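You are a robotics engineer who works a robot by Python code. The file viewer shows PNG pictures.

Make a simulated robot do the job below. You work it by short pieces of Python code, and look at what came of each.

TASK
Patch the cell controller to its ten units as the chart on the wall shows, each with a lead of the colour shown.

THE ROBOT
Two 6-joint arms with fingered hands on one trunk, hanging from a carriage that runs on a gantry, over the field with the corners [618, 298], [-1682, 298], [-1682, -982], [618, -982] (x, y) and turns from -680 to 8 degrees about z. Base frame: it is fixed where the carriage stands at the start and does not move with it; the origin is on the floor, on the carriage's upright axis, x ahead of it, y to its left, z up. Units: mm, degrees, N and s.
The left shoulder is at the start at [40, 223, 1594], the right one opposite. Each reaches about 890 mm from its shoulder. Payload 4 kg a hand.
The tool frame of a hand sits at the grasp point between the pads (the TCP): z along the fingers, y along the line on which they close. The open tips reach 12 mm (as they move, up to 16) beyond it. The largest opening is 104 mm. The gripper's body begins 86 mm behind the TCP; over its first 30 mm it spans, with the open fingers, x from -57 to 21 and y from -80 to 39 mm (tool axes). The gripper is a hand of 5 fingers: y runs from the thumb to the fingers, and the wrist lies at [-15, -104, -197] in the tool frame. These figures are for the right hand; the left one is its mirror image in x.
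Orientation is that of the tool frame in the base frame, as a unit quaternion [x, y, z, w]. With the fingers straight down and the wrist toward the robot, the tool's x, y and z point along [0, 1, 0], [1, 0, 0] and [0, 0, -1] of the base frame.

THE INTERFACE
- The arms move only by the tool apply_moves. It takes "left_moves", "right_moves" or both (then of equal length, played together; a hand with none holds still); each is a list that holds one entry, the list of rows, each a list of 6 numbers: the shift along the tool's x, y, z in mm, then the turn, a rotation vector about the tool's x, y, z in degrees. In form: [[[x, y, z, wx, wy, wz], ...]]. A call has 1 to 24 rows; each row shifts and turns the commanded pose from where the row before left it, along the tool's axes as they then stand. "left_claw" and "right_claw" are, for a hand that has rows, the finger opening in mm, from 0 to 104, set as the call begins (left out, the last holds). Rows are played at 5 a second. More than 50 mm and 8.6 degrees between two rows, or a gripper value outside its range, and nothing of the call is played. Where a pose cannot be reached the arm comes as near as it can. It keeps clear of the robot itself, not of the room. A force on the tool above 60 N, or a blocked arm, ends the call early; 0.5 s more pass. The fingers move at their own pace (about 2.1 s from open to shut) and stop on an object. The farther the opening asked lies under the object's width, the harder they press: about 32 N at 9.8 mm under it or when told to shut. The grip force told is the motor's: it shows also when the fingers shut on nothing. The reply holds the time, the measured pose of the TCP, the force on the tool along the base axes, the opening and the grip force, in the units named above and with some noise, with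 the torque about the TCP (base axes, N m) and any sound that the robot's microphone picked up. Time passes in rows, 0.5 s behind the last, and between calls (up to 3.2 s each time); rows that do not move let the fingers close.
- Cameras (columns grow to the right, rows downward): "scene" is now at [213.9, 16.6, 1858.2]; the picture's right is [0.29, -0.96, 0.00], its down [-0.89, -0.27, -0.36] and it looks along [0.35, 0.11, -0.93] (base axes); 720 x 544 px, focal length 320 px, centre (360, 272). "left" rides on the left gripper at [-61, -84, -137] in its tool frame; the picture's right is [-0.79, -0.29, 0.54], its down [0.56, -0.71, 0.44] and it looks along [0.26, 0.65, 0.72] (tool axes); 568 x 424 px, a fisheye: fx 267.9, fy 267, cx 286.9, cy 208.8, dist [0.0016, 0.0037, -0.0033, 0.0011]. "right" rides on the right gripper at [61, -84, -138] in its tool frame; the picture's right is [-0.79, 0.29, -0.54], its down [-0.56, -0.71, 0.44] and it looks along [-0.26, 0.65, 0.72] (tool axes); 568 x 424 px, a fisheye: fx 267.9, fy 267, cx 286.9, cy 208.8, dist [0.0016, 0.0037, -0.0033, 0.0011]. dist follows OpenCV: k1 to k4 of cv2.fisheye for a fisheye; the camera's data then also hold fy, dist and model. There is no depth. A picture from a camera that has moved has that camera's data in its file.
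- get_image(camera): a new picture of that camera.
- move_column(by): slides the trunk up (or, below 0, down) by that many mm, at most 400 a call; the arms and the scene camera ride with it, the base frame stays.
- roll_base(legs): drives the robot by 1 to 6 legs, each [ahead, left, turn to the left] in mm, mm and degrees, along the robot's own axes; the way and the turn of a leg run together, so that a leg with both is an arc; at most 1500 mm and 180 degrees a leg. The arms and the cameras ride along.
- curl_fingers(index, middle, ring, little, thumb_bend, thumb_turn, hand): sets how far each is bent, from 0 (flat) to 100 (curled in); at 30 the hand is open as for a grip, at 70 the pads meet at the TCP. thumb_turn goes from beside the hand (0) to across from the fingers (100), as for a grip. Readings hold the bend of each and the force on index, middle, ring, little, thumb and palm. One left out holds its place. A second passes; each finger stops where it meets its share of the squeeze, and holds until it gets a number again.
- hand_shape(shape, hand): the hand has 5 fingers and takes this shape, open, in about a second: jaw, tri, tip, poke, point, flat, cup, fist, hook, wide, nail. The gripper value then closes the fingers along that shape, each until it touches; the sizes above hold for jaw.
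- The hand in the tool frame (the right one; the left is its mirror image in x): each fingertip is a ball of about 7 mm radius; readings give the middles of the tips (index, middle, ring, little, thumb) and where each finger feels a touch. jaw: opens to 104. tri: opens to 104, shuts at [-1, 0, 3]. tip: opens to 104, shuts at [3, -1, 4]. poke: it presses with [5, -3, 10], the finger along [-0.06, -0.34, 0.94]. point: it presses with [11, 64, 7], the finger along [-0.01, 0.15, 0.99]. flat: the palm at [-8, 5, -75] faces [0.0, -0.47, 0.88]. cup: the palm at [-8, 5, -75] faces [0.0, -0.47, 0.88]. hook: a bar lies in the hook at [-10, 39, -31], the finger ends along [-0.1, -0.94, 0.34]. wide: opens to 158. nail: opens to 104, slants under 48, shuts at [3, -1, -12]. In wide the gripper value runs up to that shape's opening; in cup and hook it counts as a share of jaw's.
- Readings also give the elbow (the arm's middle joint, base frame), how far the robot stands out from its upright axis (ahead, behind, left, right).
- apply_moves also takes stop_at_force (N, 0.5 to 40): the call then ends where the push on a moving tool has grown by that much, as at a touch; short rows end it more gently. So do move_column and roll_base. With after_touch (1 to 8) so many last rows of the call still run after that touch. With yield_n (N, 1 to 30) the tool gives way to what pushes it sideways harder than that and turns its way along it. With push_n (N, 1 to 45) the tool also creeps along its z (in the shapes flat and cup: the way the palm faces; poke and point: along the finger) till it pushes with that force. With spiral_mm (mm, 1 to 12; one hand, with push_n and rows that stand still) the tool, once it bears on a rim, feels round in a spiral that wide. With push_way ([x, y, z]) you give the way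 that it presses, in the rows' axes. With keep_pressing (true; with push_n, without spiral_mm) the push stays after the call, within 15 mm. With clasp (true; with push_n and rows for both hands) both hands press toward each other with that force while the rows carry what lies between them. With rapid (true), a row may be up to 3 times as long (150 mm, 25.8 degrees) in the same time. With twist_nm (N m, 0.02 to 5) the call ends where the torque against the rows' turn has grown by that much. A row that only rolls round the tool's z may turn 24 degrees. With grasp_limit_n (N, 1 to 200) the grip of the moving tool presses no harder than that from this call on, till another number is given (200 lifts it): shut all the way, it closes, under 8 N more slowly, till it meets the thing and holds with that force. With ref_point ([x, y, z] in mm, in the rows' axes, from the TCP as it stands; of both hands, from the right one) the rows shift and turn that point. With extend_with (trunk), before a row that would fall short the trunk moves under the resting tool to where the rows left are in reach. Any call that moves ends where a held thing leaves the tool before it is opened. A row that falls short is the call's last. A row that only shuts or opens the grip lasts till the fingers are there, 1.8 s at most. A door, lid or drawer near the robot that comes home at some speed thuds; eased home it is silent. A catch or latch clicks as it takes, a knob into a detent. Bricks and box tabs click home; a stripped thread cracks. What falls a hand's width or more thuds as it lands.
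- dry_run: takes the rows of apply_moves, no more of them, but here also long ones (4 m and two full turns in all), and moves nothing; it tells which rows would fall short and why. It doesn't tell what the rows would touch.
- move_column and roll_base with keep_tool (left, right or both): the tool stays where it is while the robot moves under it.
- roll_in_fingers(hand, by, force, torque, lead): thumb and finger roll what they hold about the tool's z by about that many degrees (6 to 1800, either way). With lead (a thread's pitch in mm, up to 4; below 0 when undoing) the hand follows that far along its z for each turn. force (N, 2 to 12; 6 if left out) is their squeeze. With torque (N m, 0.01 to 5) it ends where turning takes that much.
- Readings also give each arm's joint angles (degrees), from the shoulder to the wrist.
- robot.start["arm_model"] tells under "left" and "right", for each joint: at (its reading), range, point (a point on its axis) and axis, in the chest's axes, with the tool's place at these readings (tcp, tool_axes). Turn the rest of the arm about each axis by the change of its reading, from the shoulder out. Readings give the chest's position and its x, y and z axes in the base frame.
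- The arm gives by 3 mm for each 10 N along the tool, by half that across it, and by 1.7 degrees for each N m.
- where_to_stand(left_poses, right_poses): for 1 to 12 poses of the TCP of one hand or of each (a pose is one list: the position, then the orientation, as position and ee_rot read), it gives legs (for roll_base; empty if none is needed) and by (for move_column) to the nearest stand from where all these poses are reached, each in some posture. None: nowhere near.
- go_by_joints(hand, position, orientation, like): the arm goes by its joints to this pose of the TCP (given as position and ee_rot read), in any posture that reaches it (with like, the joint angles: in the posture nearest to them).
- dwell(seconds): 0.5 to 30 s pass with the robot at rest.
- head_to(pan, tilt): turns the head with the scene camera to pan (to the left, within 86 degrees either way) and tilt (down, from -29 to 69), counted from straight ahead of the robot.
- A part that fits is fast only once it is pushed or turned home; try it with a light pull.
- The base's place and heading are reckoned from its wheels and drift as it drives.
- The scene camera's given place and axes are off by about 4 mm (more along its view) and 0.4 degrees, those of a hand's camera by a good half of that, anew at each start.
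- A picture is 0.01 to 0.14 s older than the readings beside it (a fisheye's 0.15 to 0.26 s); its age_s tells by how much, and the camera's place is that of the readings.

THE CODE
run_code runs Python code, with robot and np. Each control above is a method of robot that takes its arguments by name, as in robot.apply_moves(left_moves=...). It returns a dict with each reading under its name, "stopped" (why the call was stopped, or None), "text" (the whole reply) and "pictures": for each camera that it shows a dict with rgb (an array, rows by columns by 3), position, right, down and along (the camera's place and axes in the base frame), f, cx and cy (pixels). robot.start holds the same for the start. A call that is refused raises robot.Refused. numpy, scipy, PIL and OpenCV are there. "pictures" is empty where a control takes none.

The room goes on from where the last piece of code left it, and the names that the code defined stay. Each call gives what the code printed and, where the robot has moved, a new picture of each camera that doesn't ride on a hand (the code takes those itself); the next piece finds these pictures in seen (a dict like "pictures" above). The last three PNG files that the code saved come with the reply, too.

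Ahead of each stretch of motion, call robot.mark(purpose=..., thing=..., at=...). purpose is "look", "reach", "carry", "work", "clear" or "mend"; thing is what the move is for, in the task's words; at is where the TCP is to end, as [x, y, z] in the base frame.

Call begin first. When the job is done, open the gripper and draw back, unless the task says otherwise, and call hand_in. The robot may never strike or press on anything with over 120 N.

Request:
begin()

```text
The code runs in /workdir/runs/start0.
time_s: 0.0
left_position: [465.8, 364.3, 1049.5]
left_ee_rot: [0.708, 0.707, 0.0, 0.0]
left_force: [0.0, 0.2, -1.1]
left_ft_torque: [-0.03, -0.05, -0.01]
left_gripper_width: 103.5
left_grip_force: 0.1
left_shape: jaw
left_bend: [30.0, 30.0, 30.0, 30.0, 30.0, 98.0]
left_finger forces: [0.1, 0.0, 0.0, 0.0, 0.0, 0.1]
left_fingertips: [[-11.2, 58.2, 3.3], [10.0, 58.9, 3.9], [30.6, 58.4, 0.4], [55.2, 54.1, -18.0], [-0.3, -59.2, 1.6]]
left_joint angles: [-3.7, 16.2, 0.0, 96.2, 14.9, -55.3, 2.1]
left_elbow: [48.0, 315.7, 1262.2]
right_position: [383.2, -410.0, 1045.1]
right_ee_rot: [0.707, 0.707, 0.0, 0.0]
right_force: [-0.8, -0.3, -1.0]
right_ft_torque: [-0.04, -0.01, -0.01]
right_gripper_width: 103.6
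right_grip_force: 0.1
right_shape: jaw
right_bend: [30.0, 30.0, 30.0, 30.0, 30.0, 98.0]
right_finger forces: [0.0, 0.0, 0.1, 0.0, 0.0, 0.0]
right_fingertips: [[10.6, 58.0, 3.3], [-9.7, 59.1, 3.6], [-31.0, 59.6, 0.9], [-54.8, 54.8, -18.4], [-0.1, -59.1, 1.3]]
right_joint angles: [-19.7, 28.1, 0.0, 104.8, 20.8, -46.9, 9.5]
right_elbow: [-35.2, -385.0, 1297.1]
trunk travel left (down, up): [-767.0, 33.0]
robot x, y, heading: [-1.7, 2.1, -0.2]
stands out: [541.0, 94.0, 428.0, 471.0]
chest position: [0.0, -0.3, 1594.4]
chest axes: [[1.0, 0.0, 0.0], [0.0, 1.0, 0.0], [0.0, 0.0, 1.0]]
head pan, tilt: [17.1, 68.8]
at 0 s; pictures: scene
```

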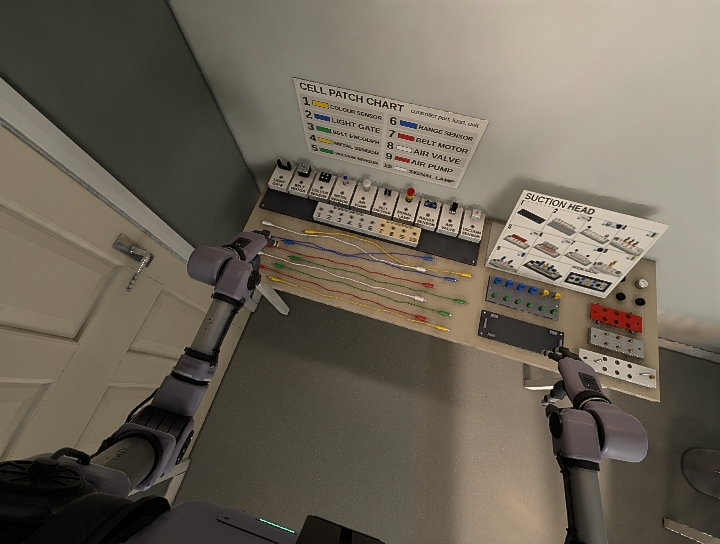

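```python
import json
from PIL import Image
s=robot.start
print(s.keys())
print({k:v for k,v in s.items() if k not in('pictures','text')})
for k,p in s['pictures'].items(): print(k,{a:(b if a!='rgb' else b.shape) for a,b in p.items()})
im=Image.fromarray(s['pictures']['scene']['rgb'])
im.crop((240,60,520,350)).resize((1400,1450),Image.LANCZOS).save('s0.png')
for c in['left','right']:
    r=robot.get_image(camera=c)
    p=r['pictures'][c]
    print({a:(b if a!='rgb' else b.shape) for a,b in p.items()})
    Image.fromarray(p['rgb']).resize((1136,848),Image.LANCZOS).save(c+'.png')
```

```text
dict_keys(['stopped', 'text', 'time_s', 'left_position', 'left_ee_rot', 'left_force', 'left_ft_torque', 'left_gripper_width', 'left_grip_force', 'left_shape', 'left_bend', 'left_finger forces', 'left_fingertips', 'left_joint angles', 'left_elbow', 'right_position', 'right_ee_rot', 'right_force', 'right_ft_torque', 'right_gripper_width', 'right_grip_force', 'right_shape', 'right_bend', 'right_finger forces', 'right_fingertips', 'right_joint angles', 'right_elbow', 'trunk travel left (down, up)', 'robot x, y, heading', 'stands out', 'chest position', 'chest axes', 'head pan, tilt', 'pictures', 'arm_model'])
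{'stopped': None, 'time_s': 0.0, 'left_position': [465.8, 364.3, 1049.5], 'left_ee_rot': [0.708, 0.707, 0.0, 0.0], 'left_force': [0.0, 0.2, -1.1], 'left_ft_torque': [-0.03, -0.05, -0.01], 'left_gripper_width': 103.5, 'left_grip_force': 0.1, 'left_shape': 'jaw', 'left_bend': [30.0, 30.0, 30.0, 30.0, 30.0, 98.0], 'left_finger forces': [0.1, 0.0, 0.0, 0.0, 0.0, 0.1], 'left_fingertips': [[-11.2, 58.2, 3.3], [10.0, 58.9, 3.9], [30.6, 58.4, 0.4], [55.2, 54.1, -18.0], [-0.3, -59.2, 1.6]], 'left_joint angles': [-3.7, 16.2, 0.0, 96.2, 14.9, -55.3, 2.1], 'left_elbow': [48.0, 315.7, 1262.2], 'right_position': [383.2, -410.0, 1045.1], 'right_ee_rot': [0.707, 0.707, 0.0, 0.0], 'right_force': [-0.8, -0.3, -1.0], 'right_ft_torque': [-0.04, -0.01, -0.01], 'right_gripper_width': 103.6, 'right_grip_force': 0.1, 'right_shape': 'jaw', 'right_bend': [30.0, 30.0, 30.0, 30.0, 30.0, 98.0], 'right_finger forces': [0.0, 0.0, 0.1, 0.0, 0.0, 0.0], 'right_fingertips': [[10.6, 58.0, 3.3], [-9.7, 59.1, 3.6], [-31.0, 59.6, 0.9], [-54.8, 54.8, -18.4], [-0.1, -59.1, 1.3]], 'right_joint angles': [-19.7, 28.1, 0.0, 104.8, 20.8, -46.9, 9.5], 'right_elbow': [-35.2, -385.0, 1297.1], 'trunk travel left (down, up)': [-767.0, 33.0], 'robot x, y, heading': [-1.7, 2.1, -0.2], 'stands out': [541.0, 94.0, 428.0, 471.0], 'chest position': [0.0, -0.3, 1594.4], 'chest axes': [[1.0, 0.0, 0.0], [0.0, 1.0, 0.0], [0.0, 0.0, 1.0]], 'head pan, tilt': [17.1, 68.8], 'arm_model': {'left': {'at': [-3.67, 16.23, 0.0, 96.22, 14.93, -55.29, 2.12], 'range': [[-66.0, 170.0], [-23.0, 147.0], [0.0, 0.0], [2.0, 144.0], [-164.0, 164.0], [-115.0, 115.0], [-172.0, 172.0]], 'point': [[40.0, 152.4, 0.0], [40.0, 223.0, 0.0], [33.7, 251.8, -98.9], [49.0, 319.1, -331.7], [149.2, 324.6, -356.7], [360.8, 380.7, -346.9], [393.9, 380.7, -390.8]], 'axis':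 [[0.0, -1.0, 0.0], [0.9979, 0.0, -0.0641], [0.0, 0.0, 0.0], [-0.0179, -0.9602, -0.2788], [-0.9987, 0.0303, -0.0401], [-0.0294, -0.9993, -0.0222], [-0.6022, 0.0, 0.7984]], 'slides': [False, False, False, False, False, False, False], 'tcp': [465.3, 365.7, -544.1], 'tool_axes': [[-0.0001, 1.0, -0.0001], [1.0, 0.0001, 0.0004], [0.0004, -0.0001, -1.0]]}, 'right': {'at': [-19.65, 28.08, 0.0, 104.84, 20.76, -46.9, 9.51], 'range': [[-66.0, 170.0], [-23.0, 147.0], [0.0, 0.0], [2.0, 144.0], [-164.0, 164.0], [-115.0, 115.0], [-172.0, 172.0]], 'point': [[40.0, -152.3, 0.0], [40.0, -223.0, 0.0], [9.4, -271.6, -85.8], [-33.6, -385.0, -296.1], [62.5, -386.8, -334.1], [277.9, -423.2, -351.5], [311.0, -423.2, -395.4]], 'axis': [[0.0, -1.0, 0.0], [-0.9417, 0.0, 0.3363], [0.0, 0.0, 0.0], [0.1583, -0.8823, 0.4433], [0.9863, 0.1206, -0.1123], [0.1319, -0.9863, 0.0994], [0.6018, 0.0, -0.7986]], 'slides': [False, False, False, False, False, False, False], 'tcp': [382.4, -408.2, -548.7], 'tool_axes': [[0.0001, 1.0, 0.0001], [1.0, -0.0001, 0.0], [0.0, 0.0001, -1.0]]}}}
scene {'position': array([ 213.9,   16.6, 1858.2]), 'right': array([ 0.2946, -0.9556,  0.    ]), 'down': array([-0.8907, -0.2745, -0.3624]), 'along': array([ 0.3463,  0.1067, -0.932 ]), 'f': 319.8, 'cx': 360.0, 'cy': 272.0, 'age_s': 0.054, 'rgb': (544, 720, 3)}
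right {'position': array([ 299.9, -346.2, 1183.6]), 'right': array([ 0.2881, -0.7875,  0.5447]), 'down': array([-0.7058, -0.5591, -0.435 ]), 'along': array([ 0.6472, -0.2591, -0.7169]), 'f': 267.9, 'cx': 286.9, 'cy': 208.8, 'fy': 267.0, 'dist': array([ 0.0016,  0.0037, -0.0033,  0.0011]), 'model': 'fisheye', 'age_s': 0.205, 'rgb': (424, 568, 3)}
left {'position': array([ 380.5,  302.6, 1187. ]), 'right': array([-0.2867, -0.7898, -0.5422]), 'down': array([-0.7064,  0.5566, -0.4374]), 'along': array([ 0.6472,  0.2576, -0.7174]), 'f': 267.9, 'cx': 286.9, 'cy': 208.8, 'fy': 267.0, 'dist': array([ 0.0016,  0.0037, -0.0033,  0.0011]), 'model': 'fisheye', 'age_s': 0.196, 'rgb': (424, 568, 3)}
{'position': array([ 380.5,  302.6, 1187. ]), 'right': array([-0.2867, -0.7898, -0.5422]), 'down': array([-0.7064,  0.5566, -0.4374]), 'along': array([ 0.6472,  0.2576, -0.7174]), 'f': 267.9, 'cx': 286.9, 'cy': 208.8, 'fy': 267.0, 'dist': array([ 0.0016,  0.0037, -0.0033,  0.0011]), 'model': 'fisheye', 'age_s': 0.196, 'rgb': (424, 568, 3)}
{'position': array([ 299.9, -346.2, 1183.6]), 'right': array([ 0.2881, -0.7875,  0.5447]), 'down': array([-0.7058, -0.5591, -0.435 ]), 'along': array([ 0.6472, -0.2591, -0.7169]), 'f': 267.9, 'cx': 286.9, 'cy': 208.8, 'fy': 267.0, 'dist': array([ 0.0016,  0.0037, -0.0033,  0.0011]), 'model': 'fisheye', 'age_s': 0.205, 'rgb': (424, 568, 3)}
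at 0 s; pictures: s0.png, left.png, right.png
```

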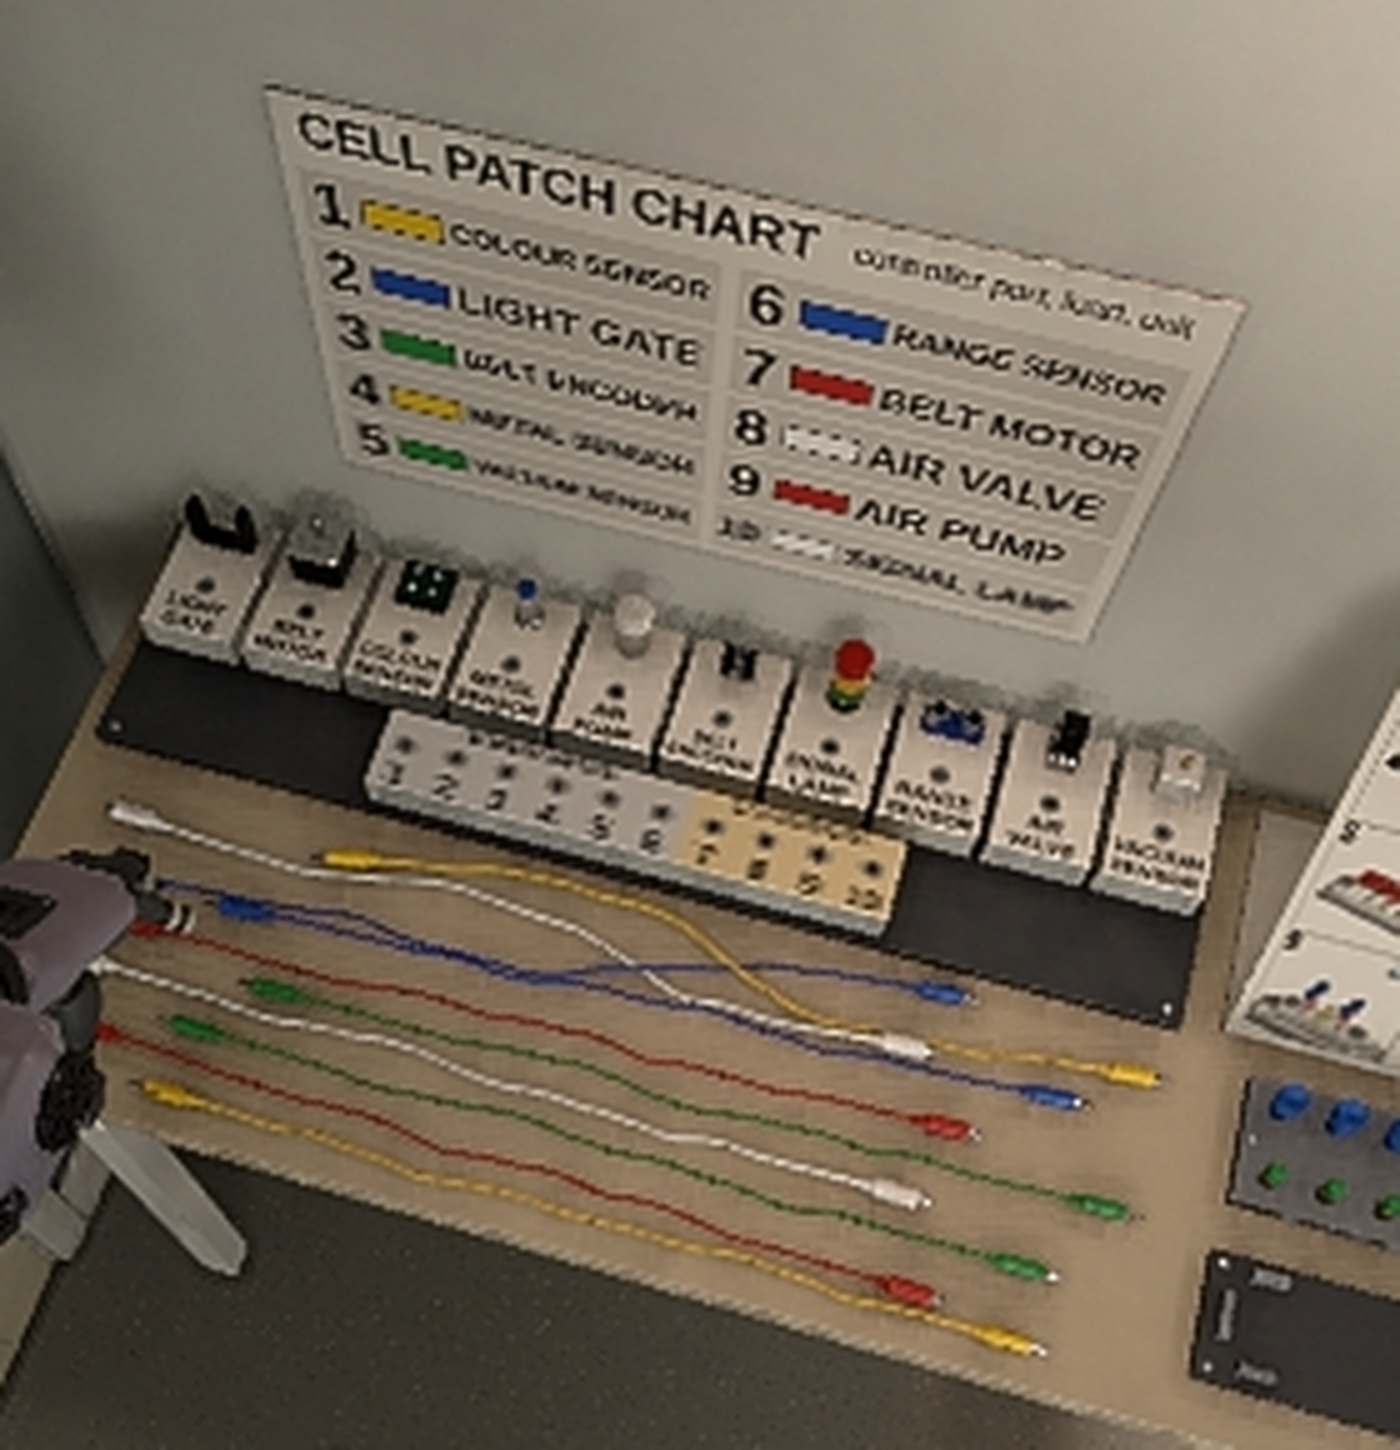

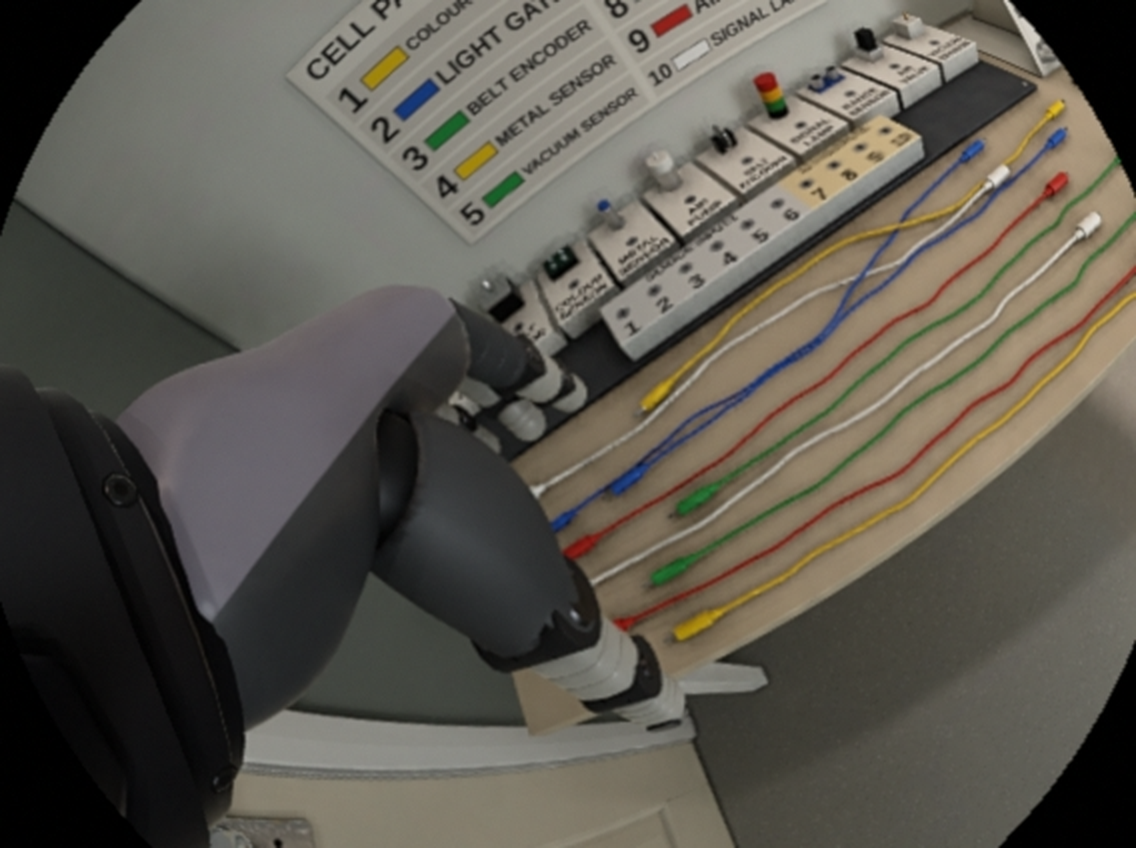

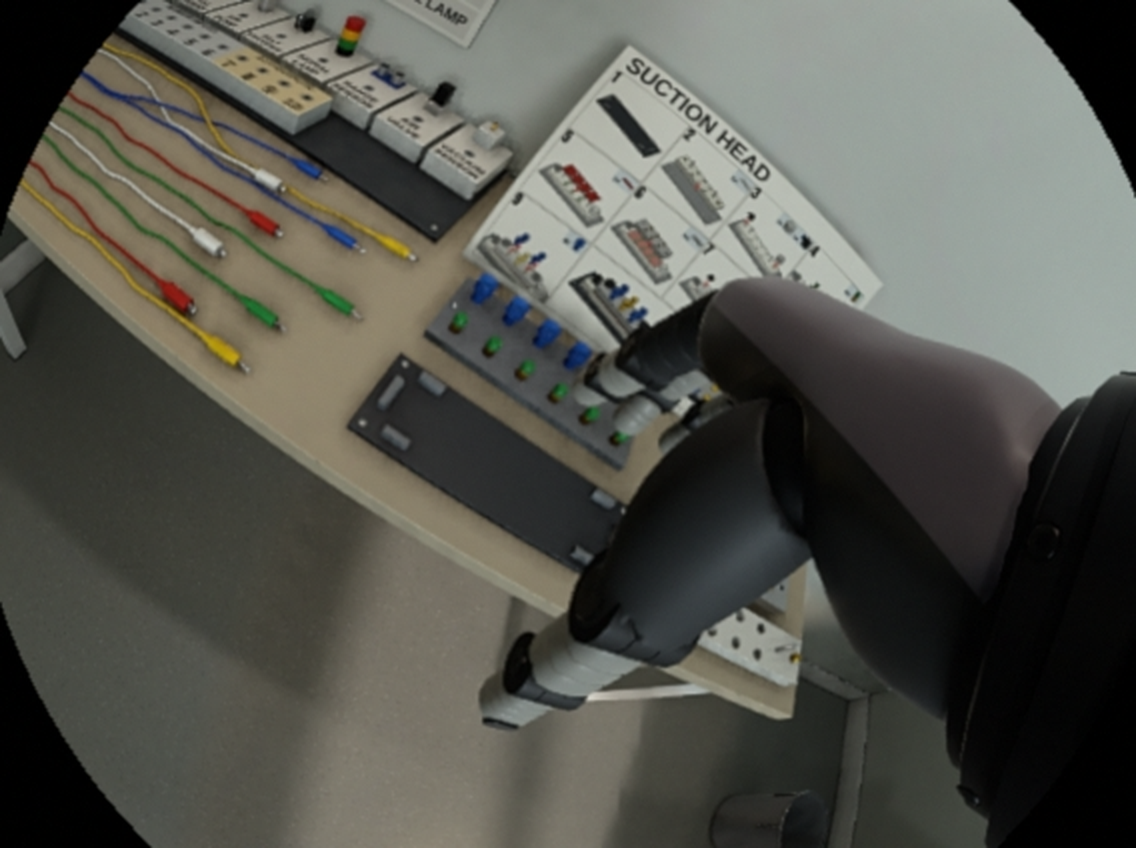

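```python
import cv2
from scipy.spatial.transform import Rotation as Rot
from scipy.optimize import least_squares
from PIL import Image, ImageDraw
np.set_printoptions(precision=2,suppress=True,linewidth=160)
def camR(p):
    M=np.array([p['right'],p['down'],p['along']],float)
    u,_,vt=np.linalg.svd(M); return u@vt
def proj(p,X):
    X=np.asarray(X,float); sh=X.shape[:-1]
    c=(X.reshape(-1,3)-p['position'])@camR(p).T
    if p.get('model')=='fisheye':
        r=np.hypot(c[:,0],c[:,1])+1e-12; th=np.arctan2(r,c[:,2]); k=p['dist']
        td=th*(1+k[0]*th**2+k[1]*th**4+k[2]*th**6+k[3]*th**8)
        uv=np.c_[p['f']*td*c[:,0]/r+p['cx'],p['fy']*td*c[:,1]/r+p['cy']]
    else:
        uv=np.c_[p['f']*c[:,0]/c[:,2]+p['cx'],p['f']*c[:,1]/c[:,2]+p['cy']]
    return uv.reshape(sh+(2,))
def ray(p,uv):
    if p.get('model')=='fisheye':
        a=(uv[0]-p['cx'])/p['f']; b=(uv[1]-p['cy'])/p['fy']; td=np.hypot(a,b)+1e-12; th=td;k=p['dist']
        for i in range(8): th=td/(1+k[0]*th**2+k[1]*th**4+k[2]*th**6+k[3]*th**8)
        c=np.array([a/td*np.sin(th),b/td*np.sin(th),np.cos(th)])
    else:
        c=np.array([(uv[0]-p['cx'])/p['f'],(uv[1]-p['cy'])/p['f'],1.]); c/=np.linalg.norm(c)
    return camR(p).T@c
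def onz(p,uv,z):
    d=ray(p,uv); return p['position']+d*(z-p['position'][2])/d[2]
def tri(obs):
    A=np.zeros((3,3));b=np.zeros(3)
    for p,uv in obs:
        d=ray(p,uv);M=np.eye(3)-np.outer(d,d);A+=M;b+=M@p['position']
    X=np.linalg.solve(A,b)
    return X,[np.round(proj(p,X)-np.array(uv),1) for p,uv in obs]
def snap(c,n=1):
    ps=[robot.get_image(camera=c)['pictures'][c] for i in range(n)]
    p=dict(ps[-1]); p['rgb']=np.mean([q['rgb'].astype(float) for q in ps],0).round().astype(np.uint8)
    for k in('position','right','down','along'): p[k]=np.mean([q[k] for q in ps],0)
    return p
def crop(p,box,sc,name,marks=(),grid=10):
    x0,y0,x1,y1=[int(round(v)) for v in box]
    im=Image.fromarray(p['rgb']).crop((x0,y0,x1,y1)).resize((int((x1-x0)*sc),int((y1-y0)*sc)),Image.BICUBIC)
    d=ImageDraw.Draw(im)
    if grid:
        for x in range(-(-x0//grid)*grid,x1,grid):
            X=(x-x0+.5)*sc; d.line([(X,0),(X,6)],fill=(255,255,0)); d.text((X+2,6),str(x),fill=(255,255,0))
        for y in range(-(-y0//grid)*grid,y1,grid):
            Y=(y-y0+.5)*sc; d.line([(0,Y),(6,Y)],fill=(255,255,0)); d.text((8,Y-4),str(y),fill=(255,255,0))
    for m in marks:
        X=(m[0]-x0+.5)*sc;Y=(m[1]-y0+.5)*sc
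        d.line([(X-5,Y),(X+5,Y)],fill=(255,0,255));d.line([(X,Y-5),(X,Y+5)],fill=(255,0,255))
    if name: im.save(name)
    return im
S0=snap('scene',4);L0=snap('left',4);R0=snap('right',4)
def L2(u,v): return ((u+.5)/2-.5,(v+.5)/2-.5)
def S5(u,v): return (240+(u+.5)/5-.5,60+(v+.5)/5-.5)
print('port1',tri([(S0,S5(404,745)),(L0,L2(623,314))]))
print('port10',tri([(S0,S5(872,867)),(L0,L2(886,131)),(R0,L2(306,95))]))
print('port7',tri([(S0,S5(712,826)),(L0,L2(806,184)),(R0,L2(240,60))]))
print('metal',tri([(S0,S5(511,663)),(L0,L2(634,241))]))
print('vac',tri([(S0,S5(1162,832)),(R0,L2(473,155))]))
print('screw',tri([(S0,S5(1167,1009)),(L0,L2(1027,88)),(R0,L2(434,229))]))
print('yel R',tri([(S0,S5(1008,1340)),(R0,L2(225,351))]))
print('yel L',tri([(S0,S5(168,1092)),(L0,L2(694,626))]))
print('wh R',tri([(S0,S5(898,1193)),(L0,L2(1089,224)),(R0,L2(208,241))]))
crop(L0,(240,130,420,340),6,'a.png');crop(R0,(40,0,270,200),6,'b.png')
```

```text
port1 (array([798.88, 348.64, 817.18]), [array([1.2, 1.2]), array([-3.1,  0.1])])
port10 (array([797.68, -12.54, 821.86]), [array([0.8, 1.6]), array([-2.8, -1.1]), array([-0.6,  0.1])])
port7 (array([798.54, 107.42, 817.75]), [array([1.1, 1.6]), array([-2.6,  0.4]), array([ 0.2, -0.8])])
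metal (array([890.43, 293.08, 818.65]), [array([1.4, 1.5]), array([-3.3,  0. ])])
vac (array([ 905.43, -211.83,  809.8 ]), [array([ 1.2, -0.5]), array([-1.7,  0.1])])
screw (array([ 767.44, -246.46,  785.95]), [array([1. , 1.7]), array([-2.6, -1.5]), array([-1.3,  0.1])])
yel R (array([ 503.15, -183.08,  774.88]), [array([-0.1,  0.2]), array([ 0.3, -0.2])])
yel L (array([473.14, 396.92, 866.69]), [array([-0.3,  1.3]), array([-1.9, -2.8])])
wh R (array([574.65, -89.68, 787.7 ]), [array([0.6, 1.4]), array([-2. , -0.8]), array([-0.5, -0.7])])
at 0 s; pictures: a.png, b.png
```

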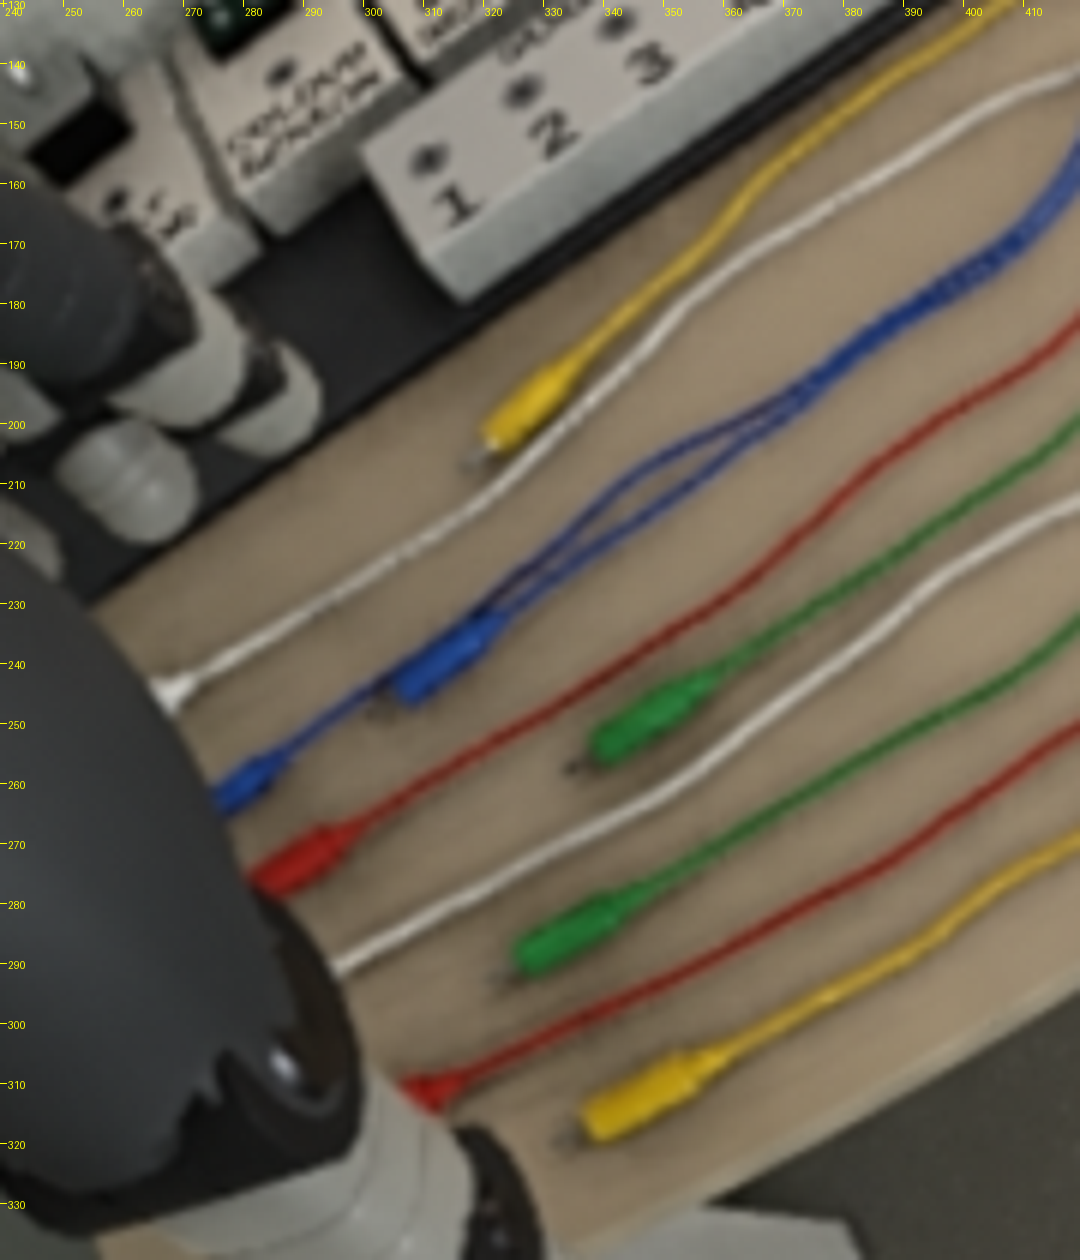

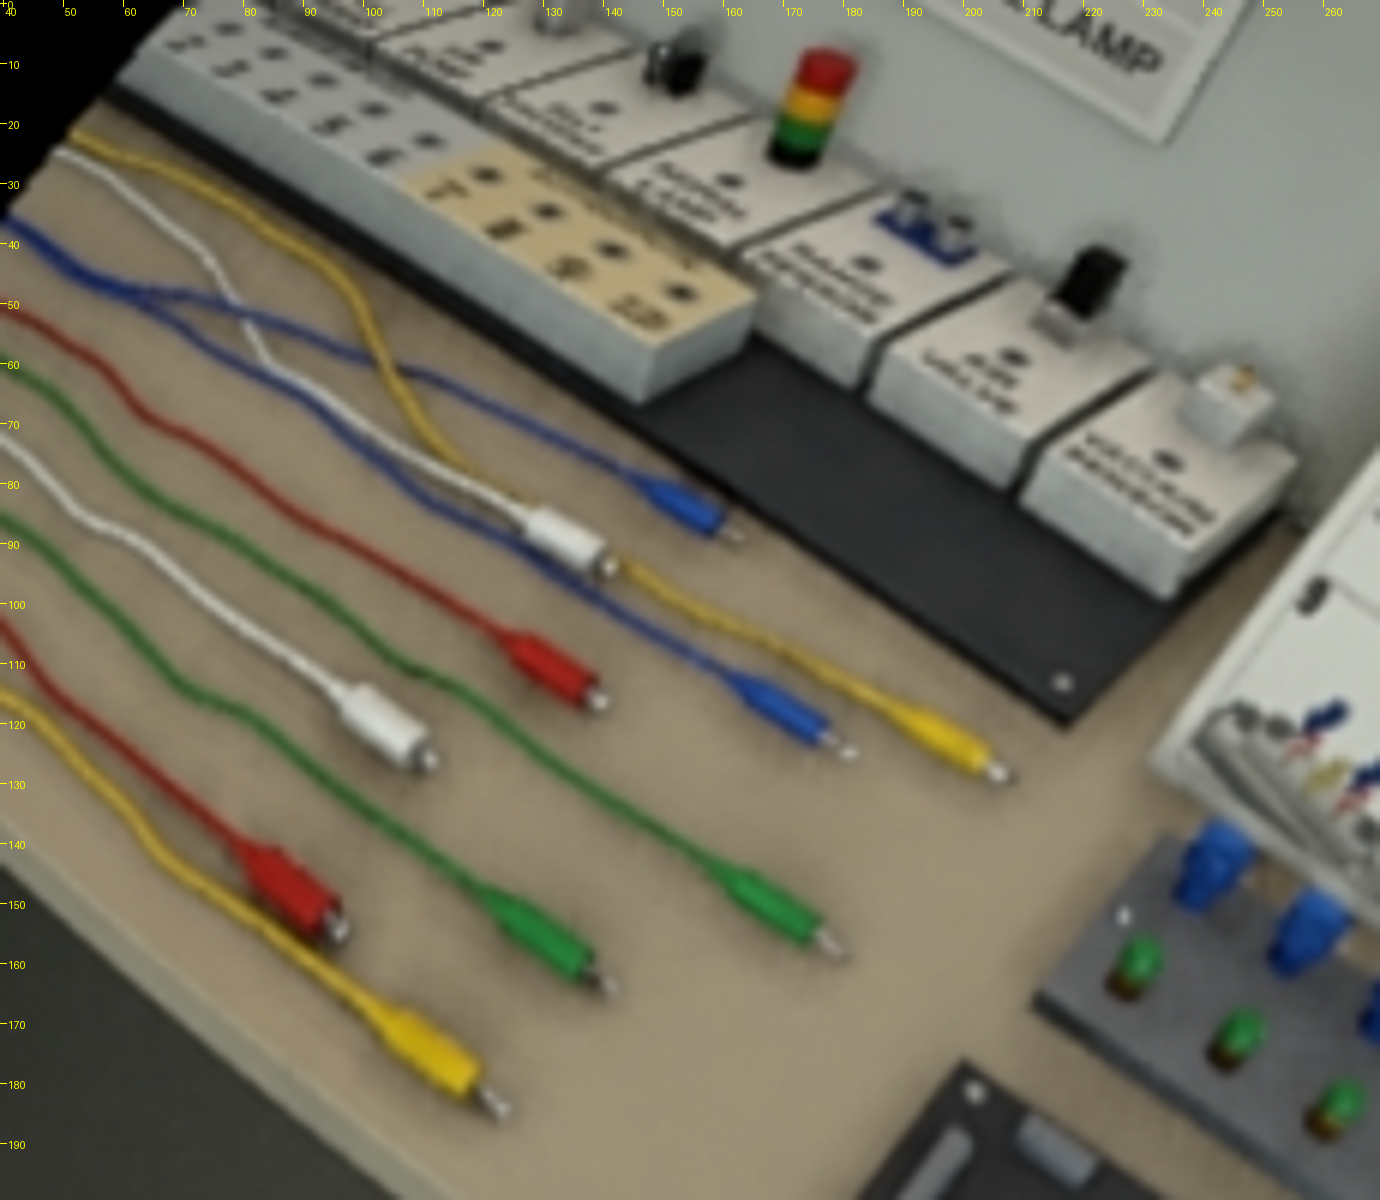

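```python
def ortho(p,z,xr,yr,res,name=None,grid=50,marks=()):
    xs=np.arange(xr[1],xr[0],-res); ys=np.arange(yr[1],yr[0],-res)
    X,Y=np.meshgrid(xs,ys,indexing='ij')
    uv=proj(p,np.stack([X,Y,np.full_like(X,z,dtype=float)],-1)).astype(np.float32)
    a=cv2.remap(p['rgb'],uv[...,0],uv[...,1],cv2.INTER_CUBIC)
    im=Image.fromarray(a); d=ImageDraw.Draw(im)
    if grid:
        for x in range(int(-(-xr[0]//grid)*grid),int(xr[1]),grid):
            r=(xr[1]-x)/res; d.line([(0,r),(8,r)],fill=(0,255,255)); d.text((10,r-5),str(x),fill=(0,255,255))
            for y in range(int(-(-yr[0]//grid)*grid),int(yr[1]),grid):
                c=(yr[1]-y)/res; d.point([(c,r),(c+1,r),(c-1,r),(c,r+1),(c,r-1)],fill=(0,255,255))
        for y in range(int(-(-yr[0]//grid)*grid),int(yr[1]),grid):
            c=(yr[1]-y)/res; d.line([(c,0),(c,8)],fill=(0,255,255)); d.text((c+2,8),str(y),fill=(0,255,255))
    for m in marks:
        r=(xr[1]-m[0])/res;c=(yr[1]-m[1])/res
        d.line([(c-4,r),(c+4,r)],fill=(255,0,255));d.line([(c,r-4),(c,r+4)],fill=(255,0,255))
    if name: im.save(name)
    return im
ortho(S0,782,(400,1050),(-350,750),0.7,'a.png')
Image.fromarray(S0['rgb']).resize((1440,1088),Image.BICUBIC).save('b.png')
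print('chart BL',tri([(S0,S5(345,462)),(L0,L2(471,242))]))
print('chart TL',tri([(S0,S5(264,87)),(L0,L2(287,75))]))
print('chart BR',tri([(S0,S5(1089,641)),(R0,L2(467,46))]))
# wall/floor
for uv in [(265,293),(215,390),(190,455),(170,500)]: print(uv,onz(S0,uv,0))
print('handle',tri([(S0,(118,240)),(L0,L2(312,822))]))
```

```text
chart BL (array([970.04, 446.24, 905.89]), [array([1.1, 0.6]), array([-1.8,  0.7])])
chart TL (array([ 973.84,  448.67, 1204.11]), [array([1.8, 0.7]), array([-2.2,  1.2])])
chart BR (array([ 976.46, -111.07,  907.16]), [array([ 0.1, -0. ]), array([-0.1,  0. ])])
(265, 293) [603.34 740.94   0.  ]
(215, 390) [ 11.85 781.55   0.  ]
(190, 455) [-307.88  762.93    0.  ]
(170, 500) [-509.92  763.95    0.  ]
handle (array([ 454.44, 1065.81,  750.87]), [array([-0.8,  5.7]), array([-3.8, -6.4])])
at 0 s; pictures: a.png, b.png
```

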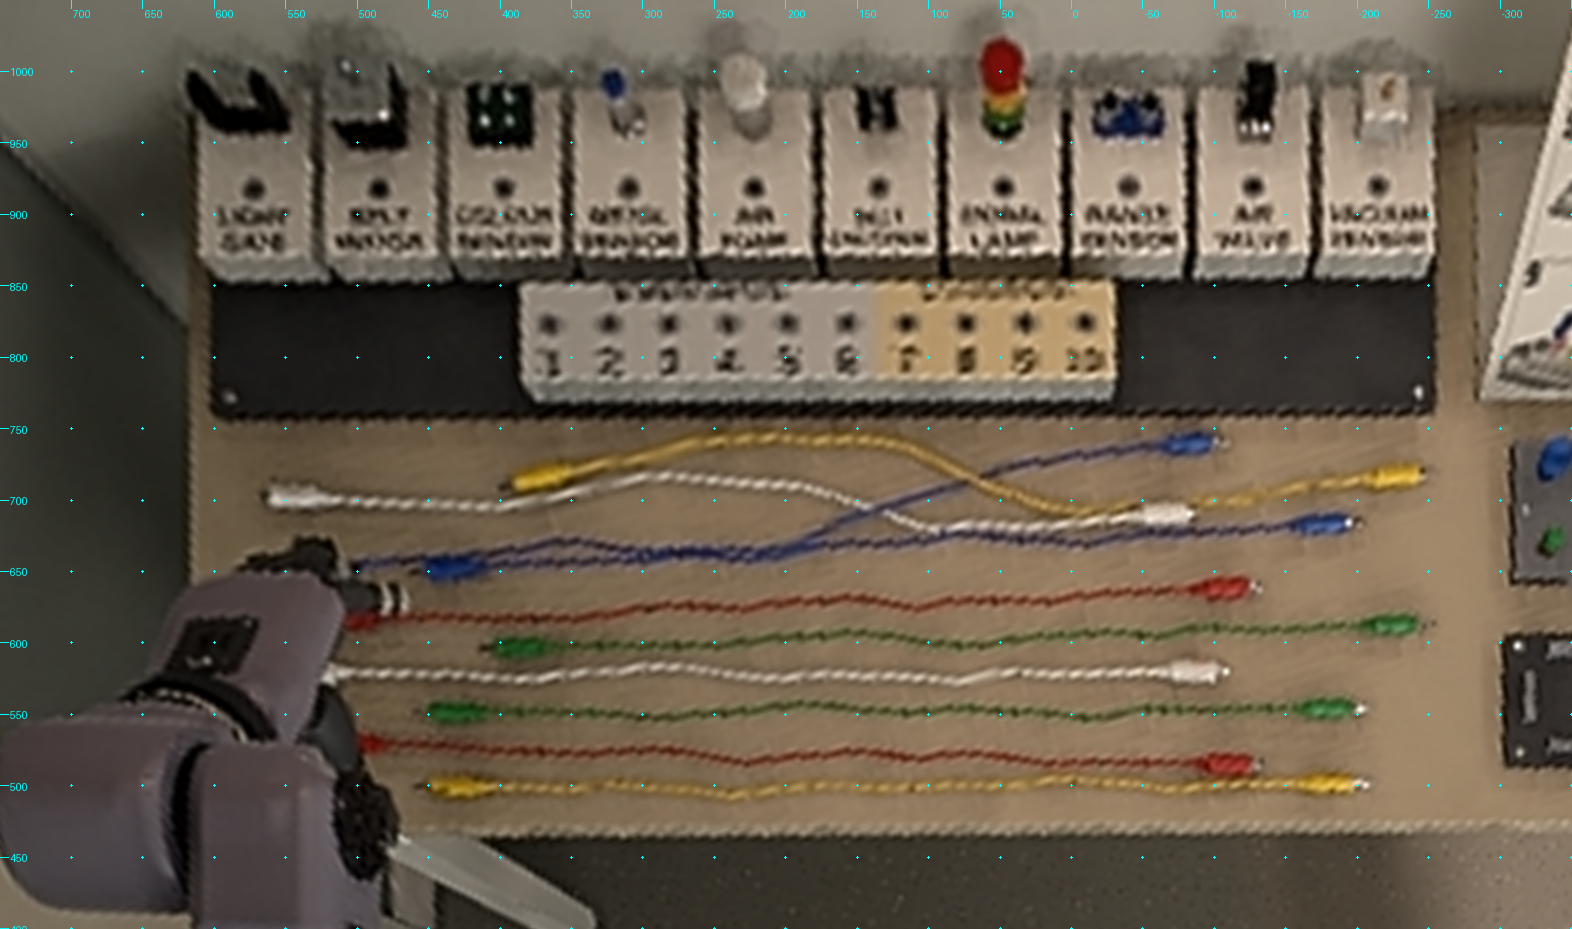

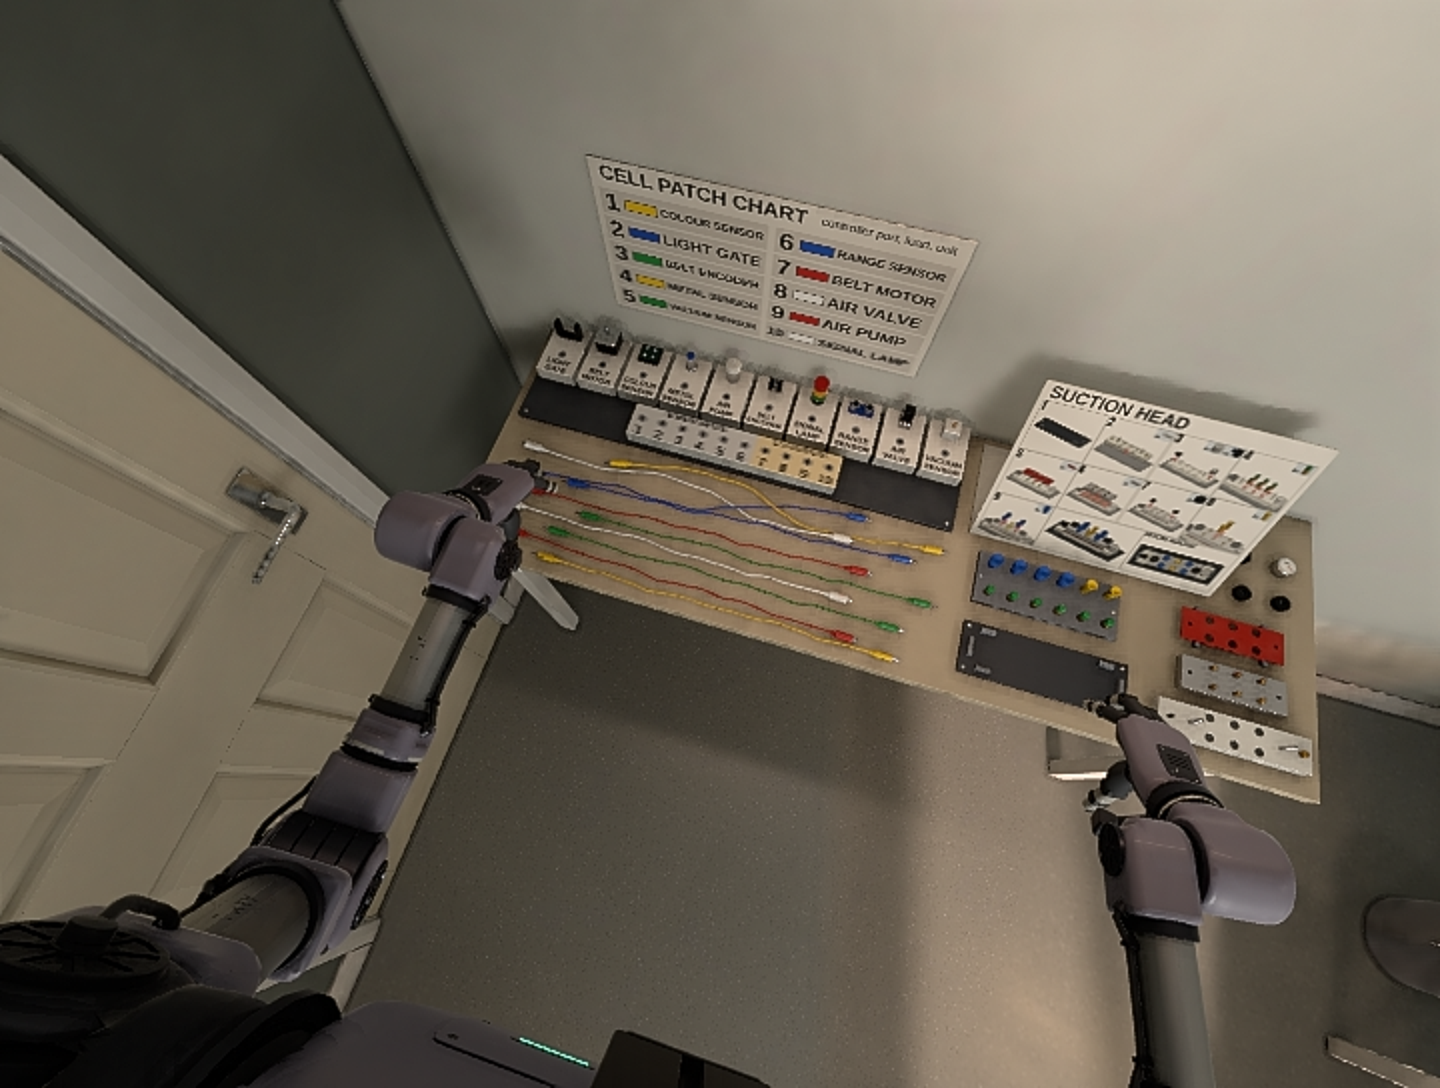

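```python
AM=robot.start['arm_model']
JI=[0,1,3,4,5,6]
def rotm(ax,a):
    x,y,z=ax;c,s=np.cos(a),np.sin(a);C=1-c
    return np.array([[c+x*x*C,x*y*C-z*s,x*z*C+y*s],[y*x*C+z*s,c+y*y*C,y*z*C-x*s],[z*x*C-y*s,z*y*C+x*s,c+z*z*C]])
def Rx(d): return rotm((1,0,0),np.radians(d))
def Ry(d): return rotm((0,1,0),np.radians(d))
def Rz(d): return rotm((0,0,1),np.radians(d))
MOD={}
for h in('left','right'):
    m=AM[h]; ax=np.array(m['axis'],float)[JI]; ax/=np.linalg.norm(ax,axis=1)[:,None]
    u,_,vt=np.linalg.svd(np.array(m['tool_axes']).T)
    MOD[h]=dict(at=np.array(m['at'])[JI],rg=np.array(m['range'])[JI],pt=np.array(m['point'])[JI],ax=ax,tcp=np.array(m['tcp']),R=u@vt)
def fk(h,q):
    m=MOD[h];R=np.eye(3);t=np.zeros(3);P=[];A=[]
    for i in range(6):
        P.append(R@m['pt'][i]+t);A.append(R@m['ax'][i])
        Ri=rotm(m['ax'][i],np.radians(q[i]-m['at'][i])); t=t+R@(m['pt'][i]-Ri@m['pt'][i]);R=R@Ri
    return R@m['tcp']+t,R@m['R'],np.array(P),np.array(A)
def rvec(R):
    return Rot.from_matrix(R).as_rotvec()
def ik(h,p,R,stand,q0,it=40):
    # stand=(x,y,zchest,heading)
    B=Rz(stand[3]);pc=B.T@(np.array(p)-np.array(stand[:3]));Rc=B.T@R
    q=np.array(q0,float);rg=MOD[h]['rg']
    for k in range(it):
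        pp,RR,P,A=fk(h,q); e=np.r_[pc-pp,200*rvec(Rc@RR.T)]
        if np.linalg.norm(e)<.05:break
        J=np.r_[np.cross(A,pp-P).T,200*A.T]
        dq=np.degrees(np.linalg.solve(J.T@J+25*np.eye(6),J.T@e)); n=np.abs(dq).max()
        if n>20:dq*=20/n
        q=np.clip(q+dq,rg[:,0],rg[:,1])
    mg=np.minimum(q-rg[:,0],rg[:,1]-q)
    return q,np.linalg.norm(e),mg.min(),(B@P.T).T+np.array(stand[:3])
RD=np.array([[0,1,0],[1,0,0],[0,0,-1.]]).T
SG={'right':1,'left':-1}
for h in MOD:
    print(h,fk(h,MOD[h]['at'])[0],fk(h,np.zeros(6))[:3])
def pickR(side,th,yaw=0): # side=+1: pin to +y
    return Rz(yaw)@Rx(side*th)@RD
def insR(side,th,yaw):
    return Rz(yaw)@Rx(-side*(90-th))@RD
for h,side,p in(('right',-1,(600,-170,785)),('left',1,(600,450,785))):
  for th in (40,50):
    for st in[(100,135,1300,0),(200,135,1300,0),(200,135,1400,0),(300,135,1400,0)]:
        q,e,mg,P=ik(h,p,pickR(side,th),st,MOD[h]['at']);print(h,th,st,q,round(e,1),round(mg),P[2],P[4])
print(onz(S0,(118,240),1050),onz(S0,(150,257),1050),onz(S0,(128,290),1050))
```

```text
left [ 465.3  365.7 -544.1] (array([   4.61,  270.45, -873.43]), array([[ 0. ,  0.8, -0.6],
       [ 1. , -0. , -0. ],
       [-0. , -0.6, -0.8]]), array([[  40.  ,  152.4 ,    0.  ],
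       [  40.  ,  223.  ,    0.  ],
       [  70.21,  222.91, -344.13],
       [  39.98,  223.01, -443.04],
       [  39.96,  285.48, -653.07],
       [  39.94,  285.47, -708.05]]))
right [ 382.4 -408.2 -548.7] (array([   4.75, -270.55, -873.36]), array([[-0. ,  0.8, -0.6],
       [ 1. ,  0. ,  0. ],
       [ 0. , -0.6, -0.8]]), array([[  40.  , -152.3 ,    0.  ],
       [  40.  , -223.  ,    0.  ],
       [  70.25, -223.02, -344.12],
       [  40.02, -222.98, -442.96],
       [  39.99, -285.55, -652.98],
       [  40.  , -285.55, -707.96]]))
right 40 (100, 135, 1300, 0) [  2.65 -10.7   81.32 -54.77 -49.71   6.57] 0.0 12 [185.87 -24.1  963.62] [495.5  -54.72 945.7 ]
right 40 (200, 135, 1300, 0) [-13.98 -13.79  97.58 -56.1  -46.83   3.92] 0.0 9 [188.59  -6.01 968.38] [495.5  -54.72 945.7 ]
right 40 (200, 135, 1400, 0) [-10.7   -7.84  74.38 -69.96 -37.76  30.58] 0.0 15 [ 206.44  -41.1  1059.4 ] [495.5  -54.73 945.7 ]
right 40 (300, 135, 1400, 0) [-26.28  -8.18  85.17 -75.94 -34.42  37.09] 0.0 15 [ 216.3   -39.09 1081.18] [495.5  -54.73 945.71]
right 50 (100, 135, 1300, 0) [  2.94 -11.49  74.57 -71.04 -48.45  15.15] 0.0 12 [187.52 -19.46 964.77] [495.48 -28.55 923.27]
right 50 (200, 135, 1300, 0) [-13.91 -14.35  90.91 -73.45 -45.21  13.88] 0.0 9 [189.2   -2.74 969.11] [495.5  -28.57 923.24]
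right 50 (200, 135, 1400, 0) [ -9.05  -8.25  67.07 -87.24 -41.72  41.22] 0.0 15 [ 216.33  -38.62 1058.92] [495.5  -28.57 923.25]
right 50 (300, 135, 1400, 0) [-24.52  -8.67  78.53 -92.8  -39.67  47.14] 0.0 14 [ 226.32  -36.12 1077.94] [495.5  -28.58 923.25]
left 40 (100, 135, 1300, 0) [  2.66  -9.4   81.69 -53.15 -49.77   6.03] 0.0 14 [185.93 301.7  962.27] [495.57 334.7  945.74]
left 40 (200, 135, 1300, 0) [-13.92 -12.13  97.98 -54.25 -47.28   3.61] 0.0 11 [188.37 285.6  966.18] [495.57 334.7  945.74]
left 40 (200, 135, 1400, 0) [-10.71  -6.66  74.68 -68.35 -37.56  29.96] 0.0 16 [ 206.18  318.03 1058.53] [495.58 334.69 945.73]
left 40 (300, 135, 1400, 0) [-26.27  -6.82  85.44 -74.17 -34.38  36.56] 0.0 16 [ 215.89  317.03 1080.22] [495.58 334.69 945.73]
left 50 (100, 135, 1300, 0) [  2.92 -10.31  74.98 -69.5  -48.28  14.53] 0.0 13 [187.42 296.32 963.42] [495.58 308.53 923.27]
left 50 (200, 135, 1300, 0) [-13.86 -12.9   91.33 -71.58 -45.39  13.26] 0.0 10 [188.98 281.07 967.1 ] [495.58 308.53 923.27]
left 50 (200, 135, 1400, 0) [ -9.1   -7.15  67.42 -85.89 -41.3   40.76] 0.0 16 [ 215.8   315.07 1058.08] [495.58 308.54 923.26]
left 50 (300, 135, 1400, 0) [-24.54  -7.43  78.83 -91.26 -39.4   46.72] 0.0 16 [ 225.73  313.43 1077.05] [495.56 308.52 923.26]
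[ 405.66  790.14 1050.  ] [ 385.84  676.5  1050.  ] [ 283.9   682.34 1050.  ]
at 0 s; pictures: none, as the robot has not moved
```

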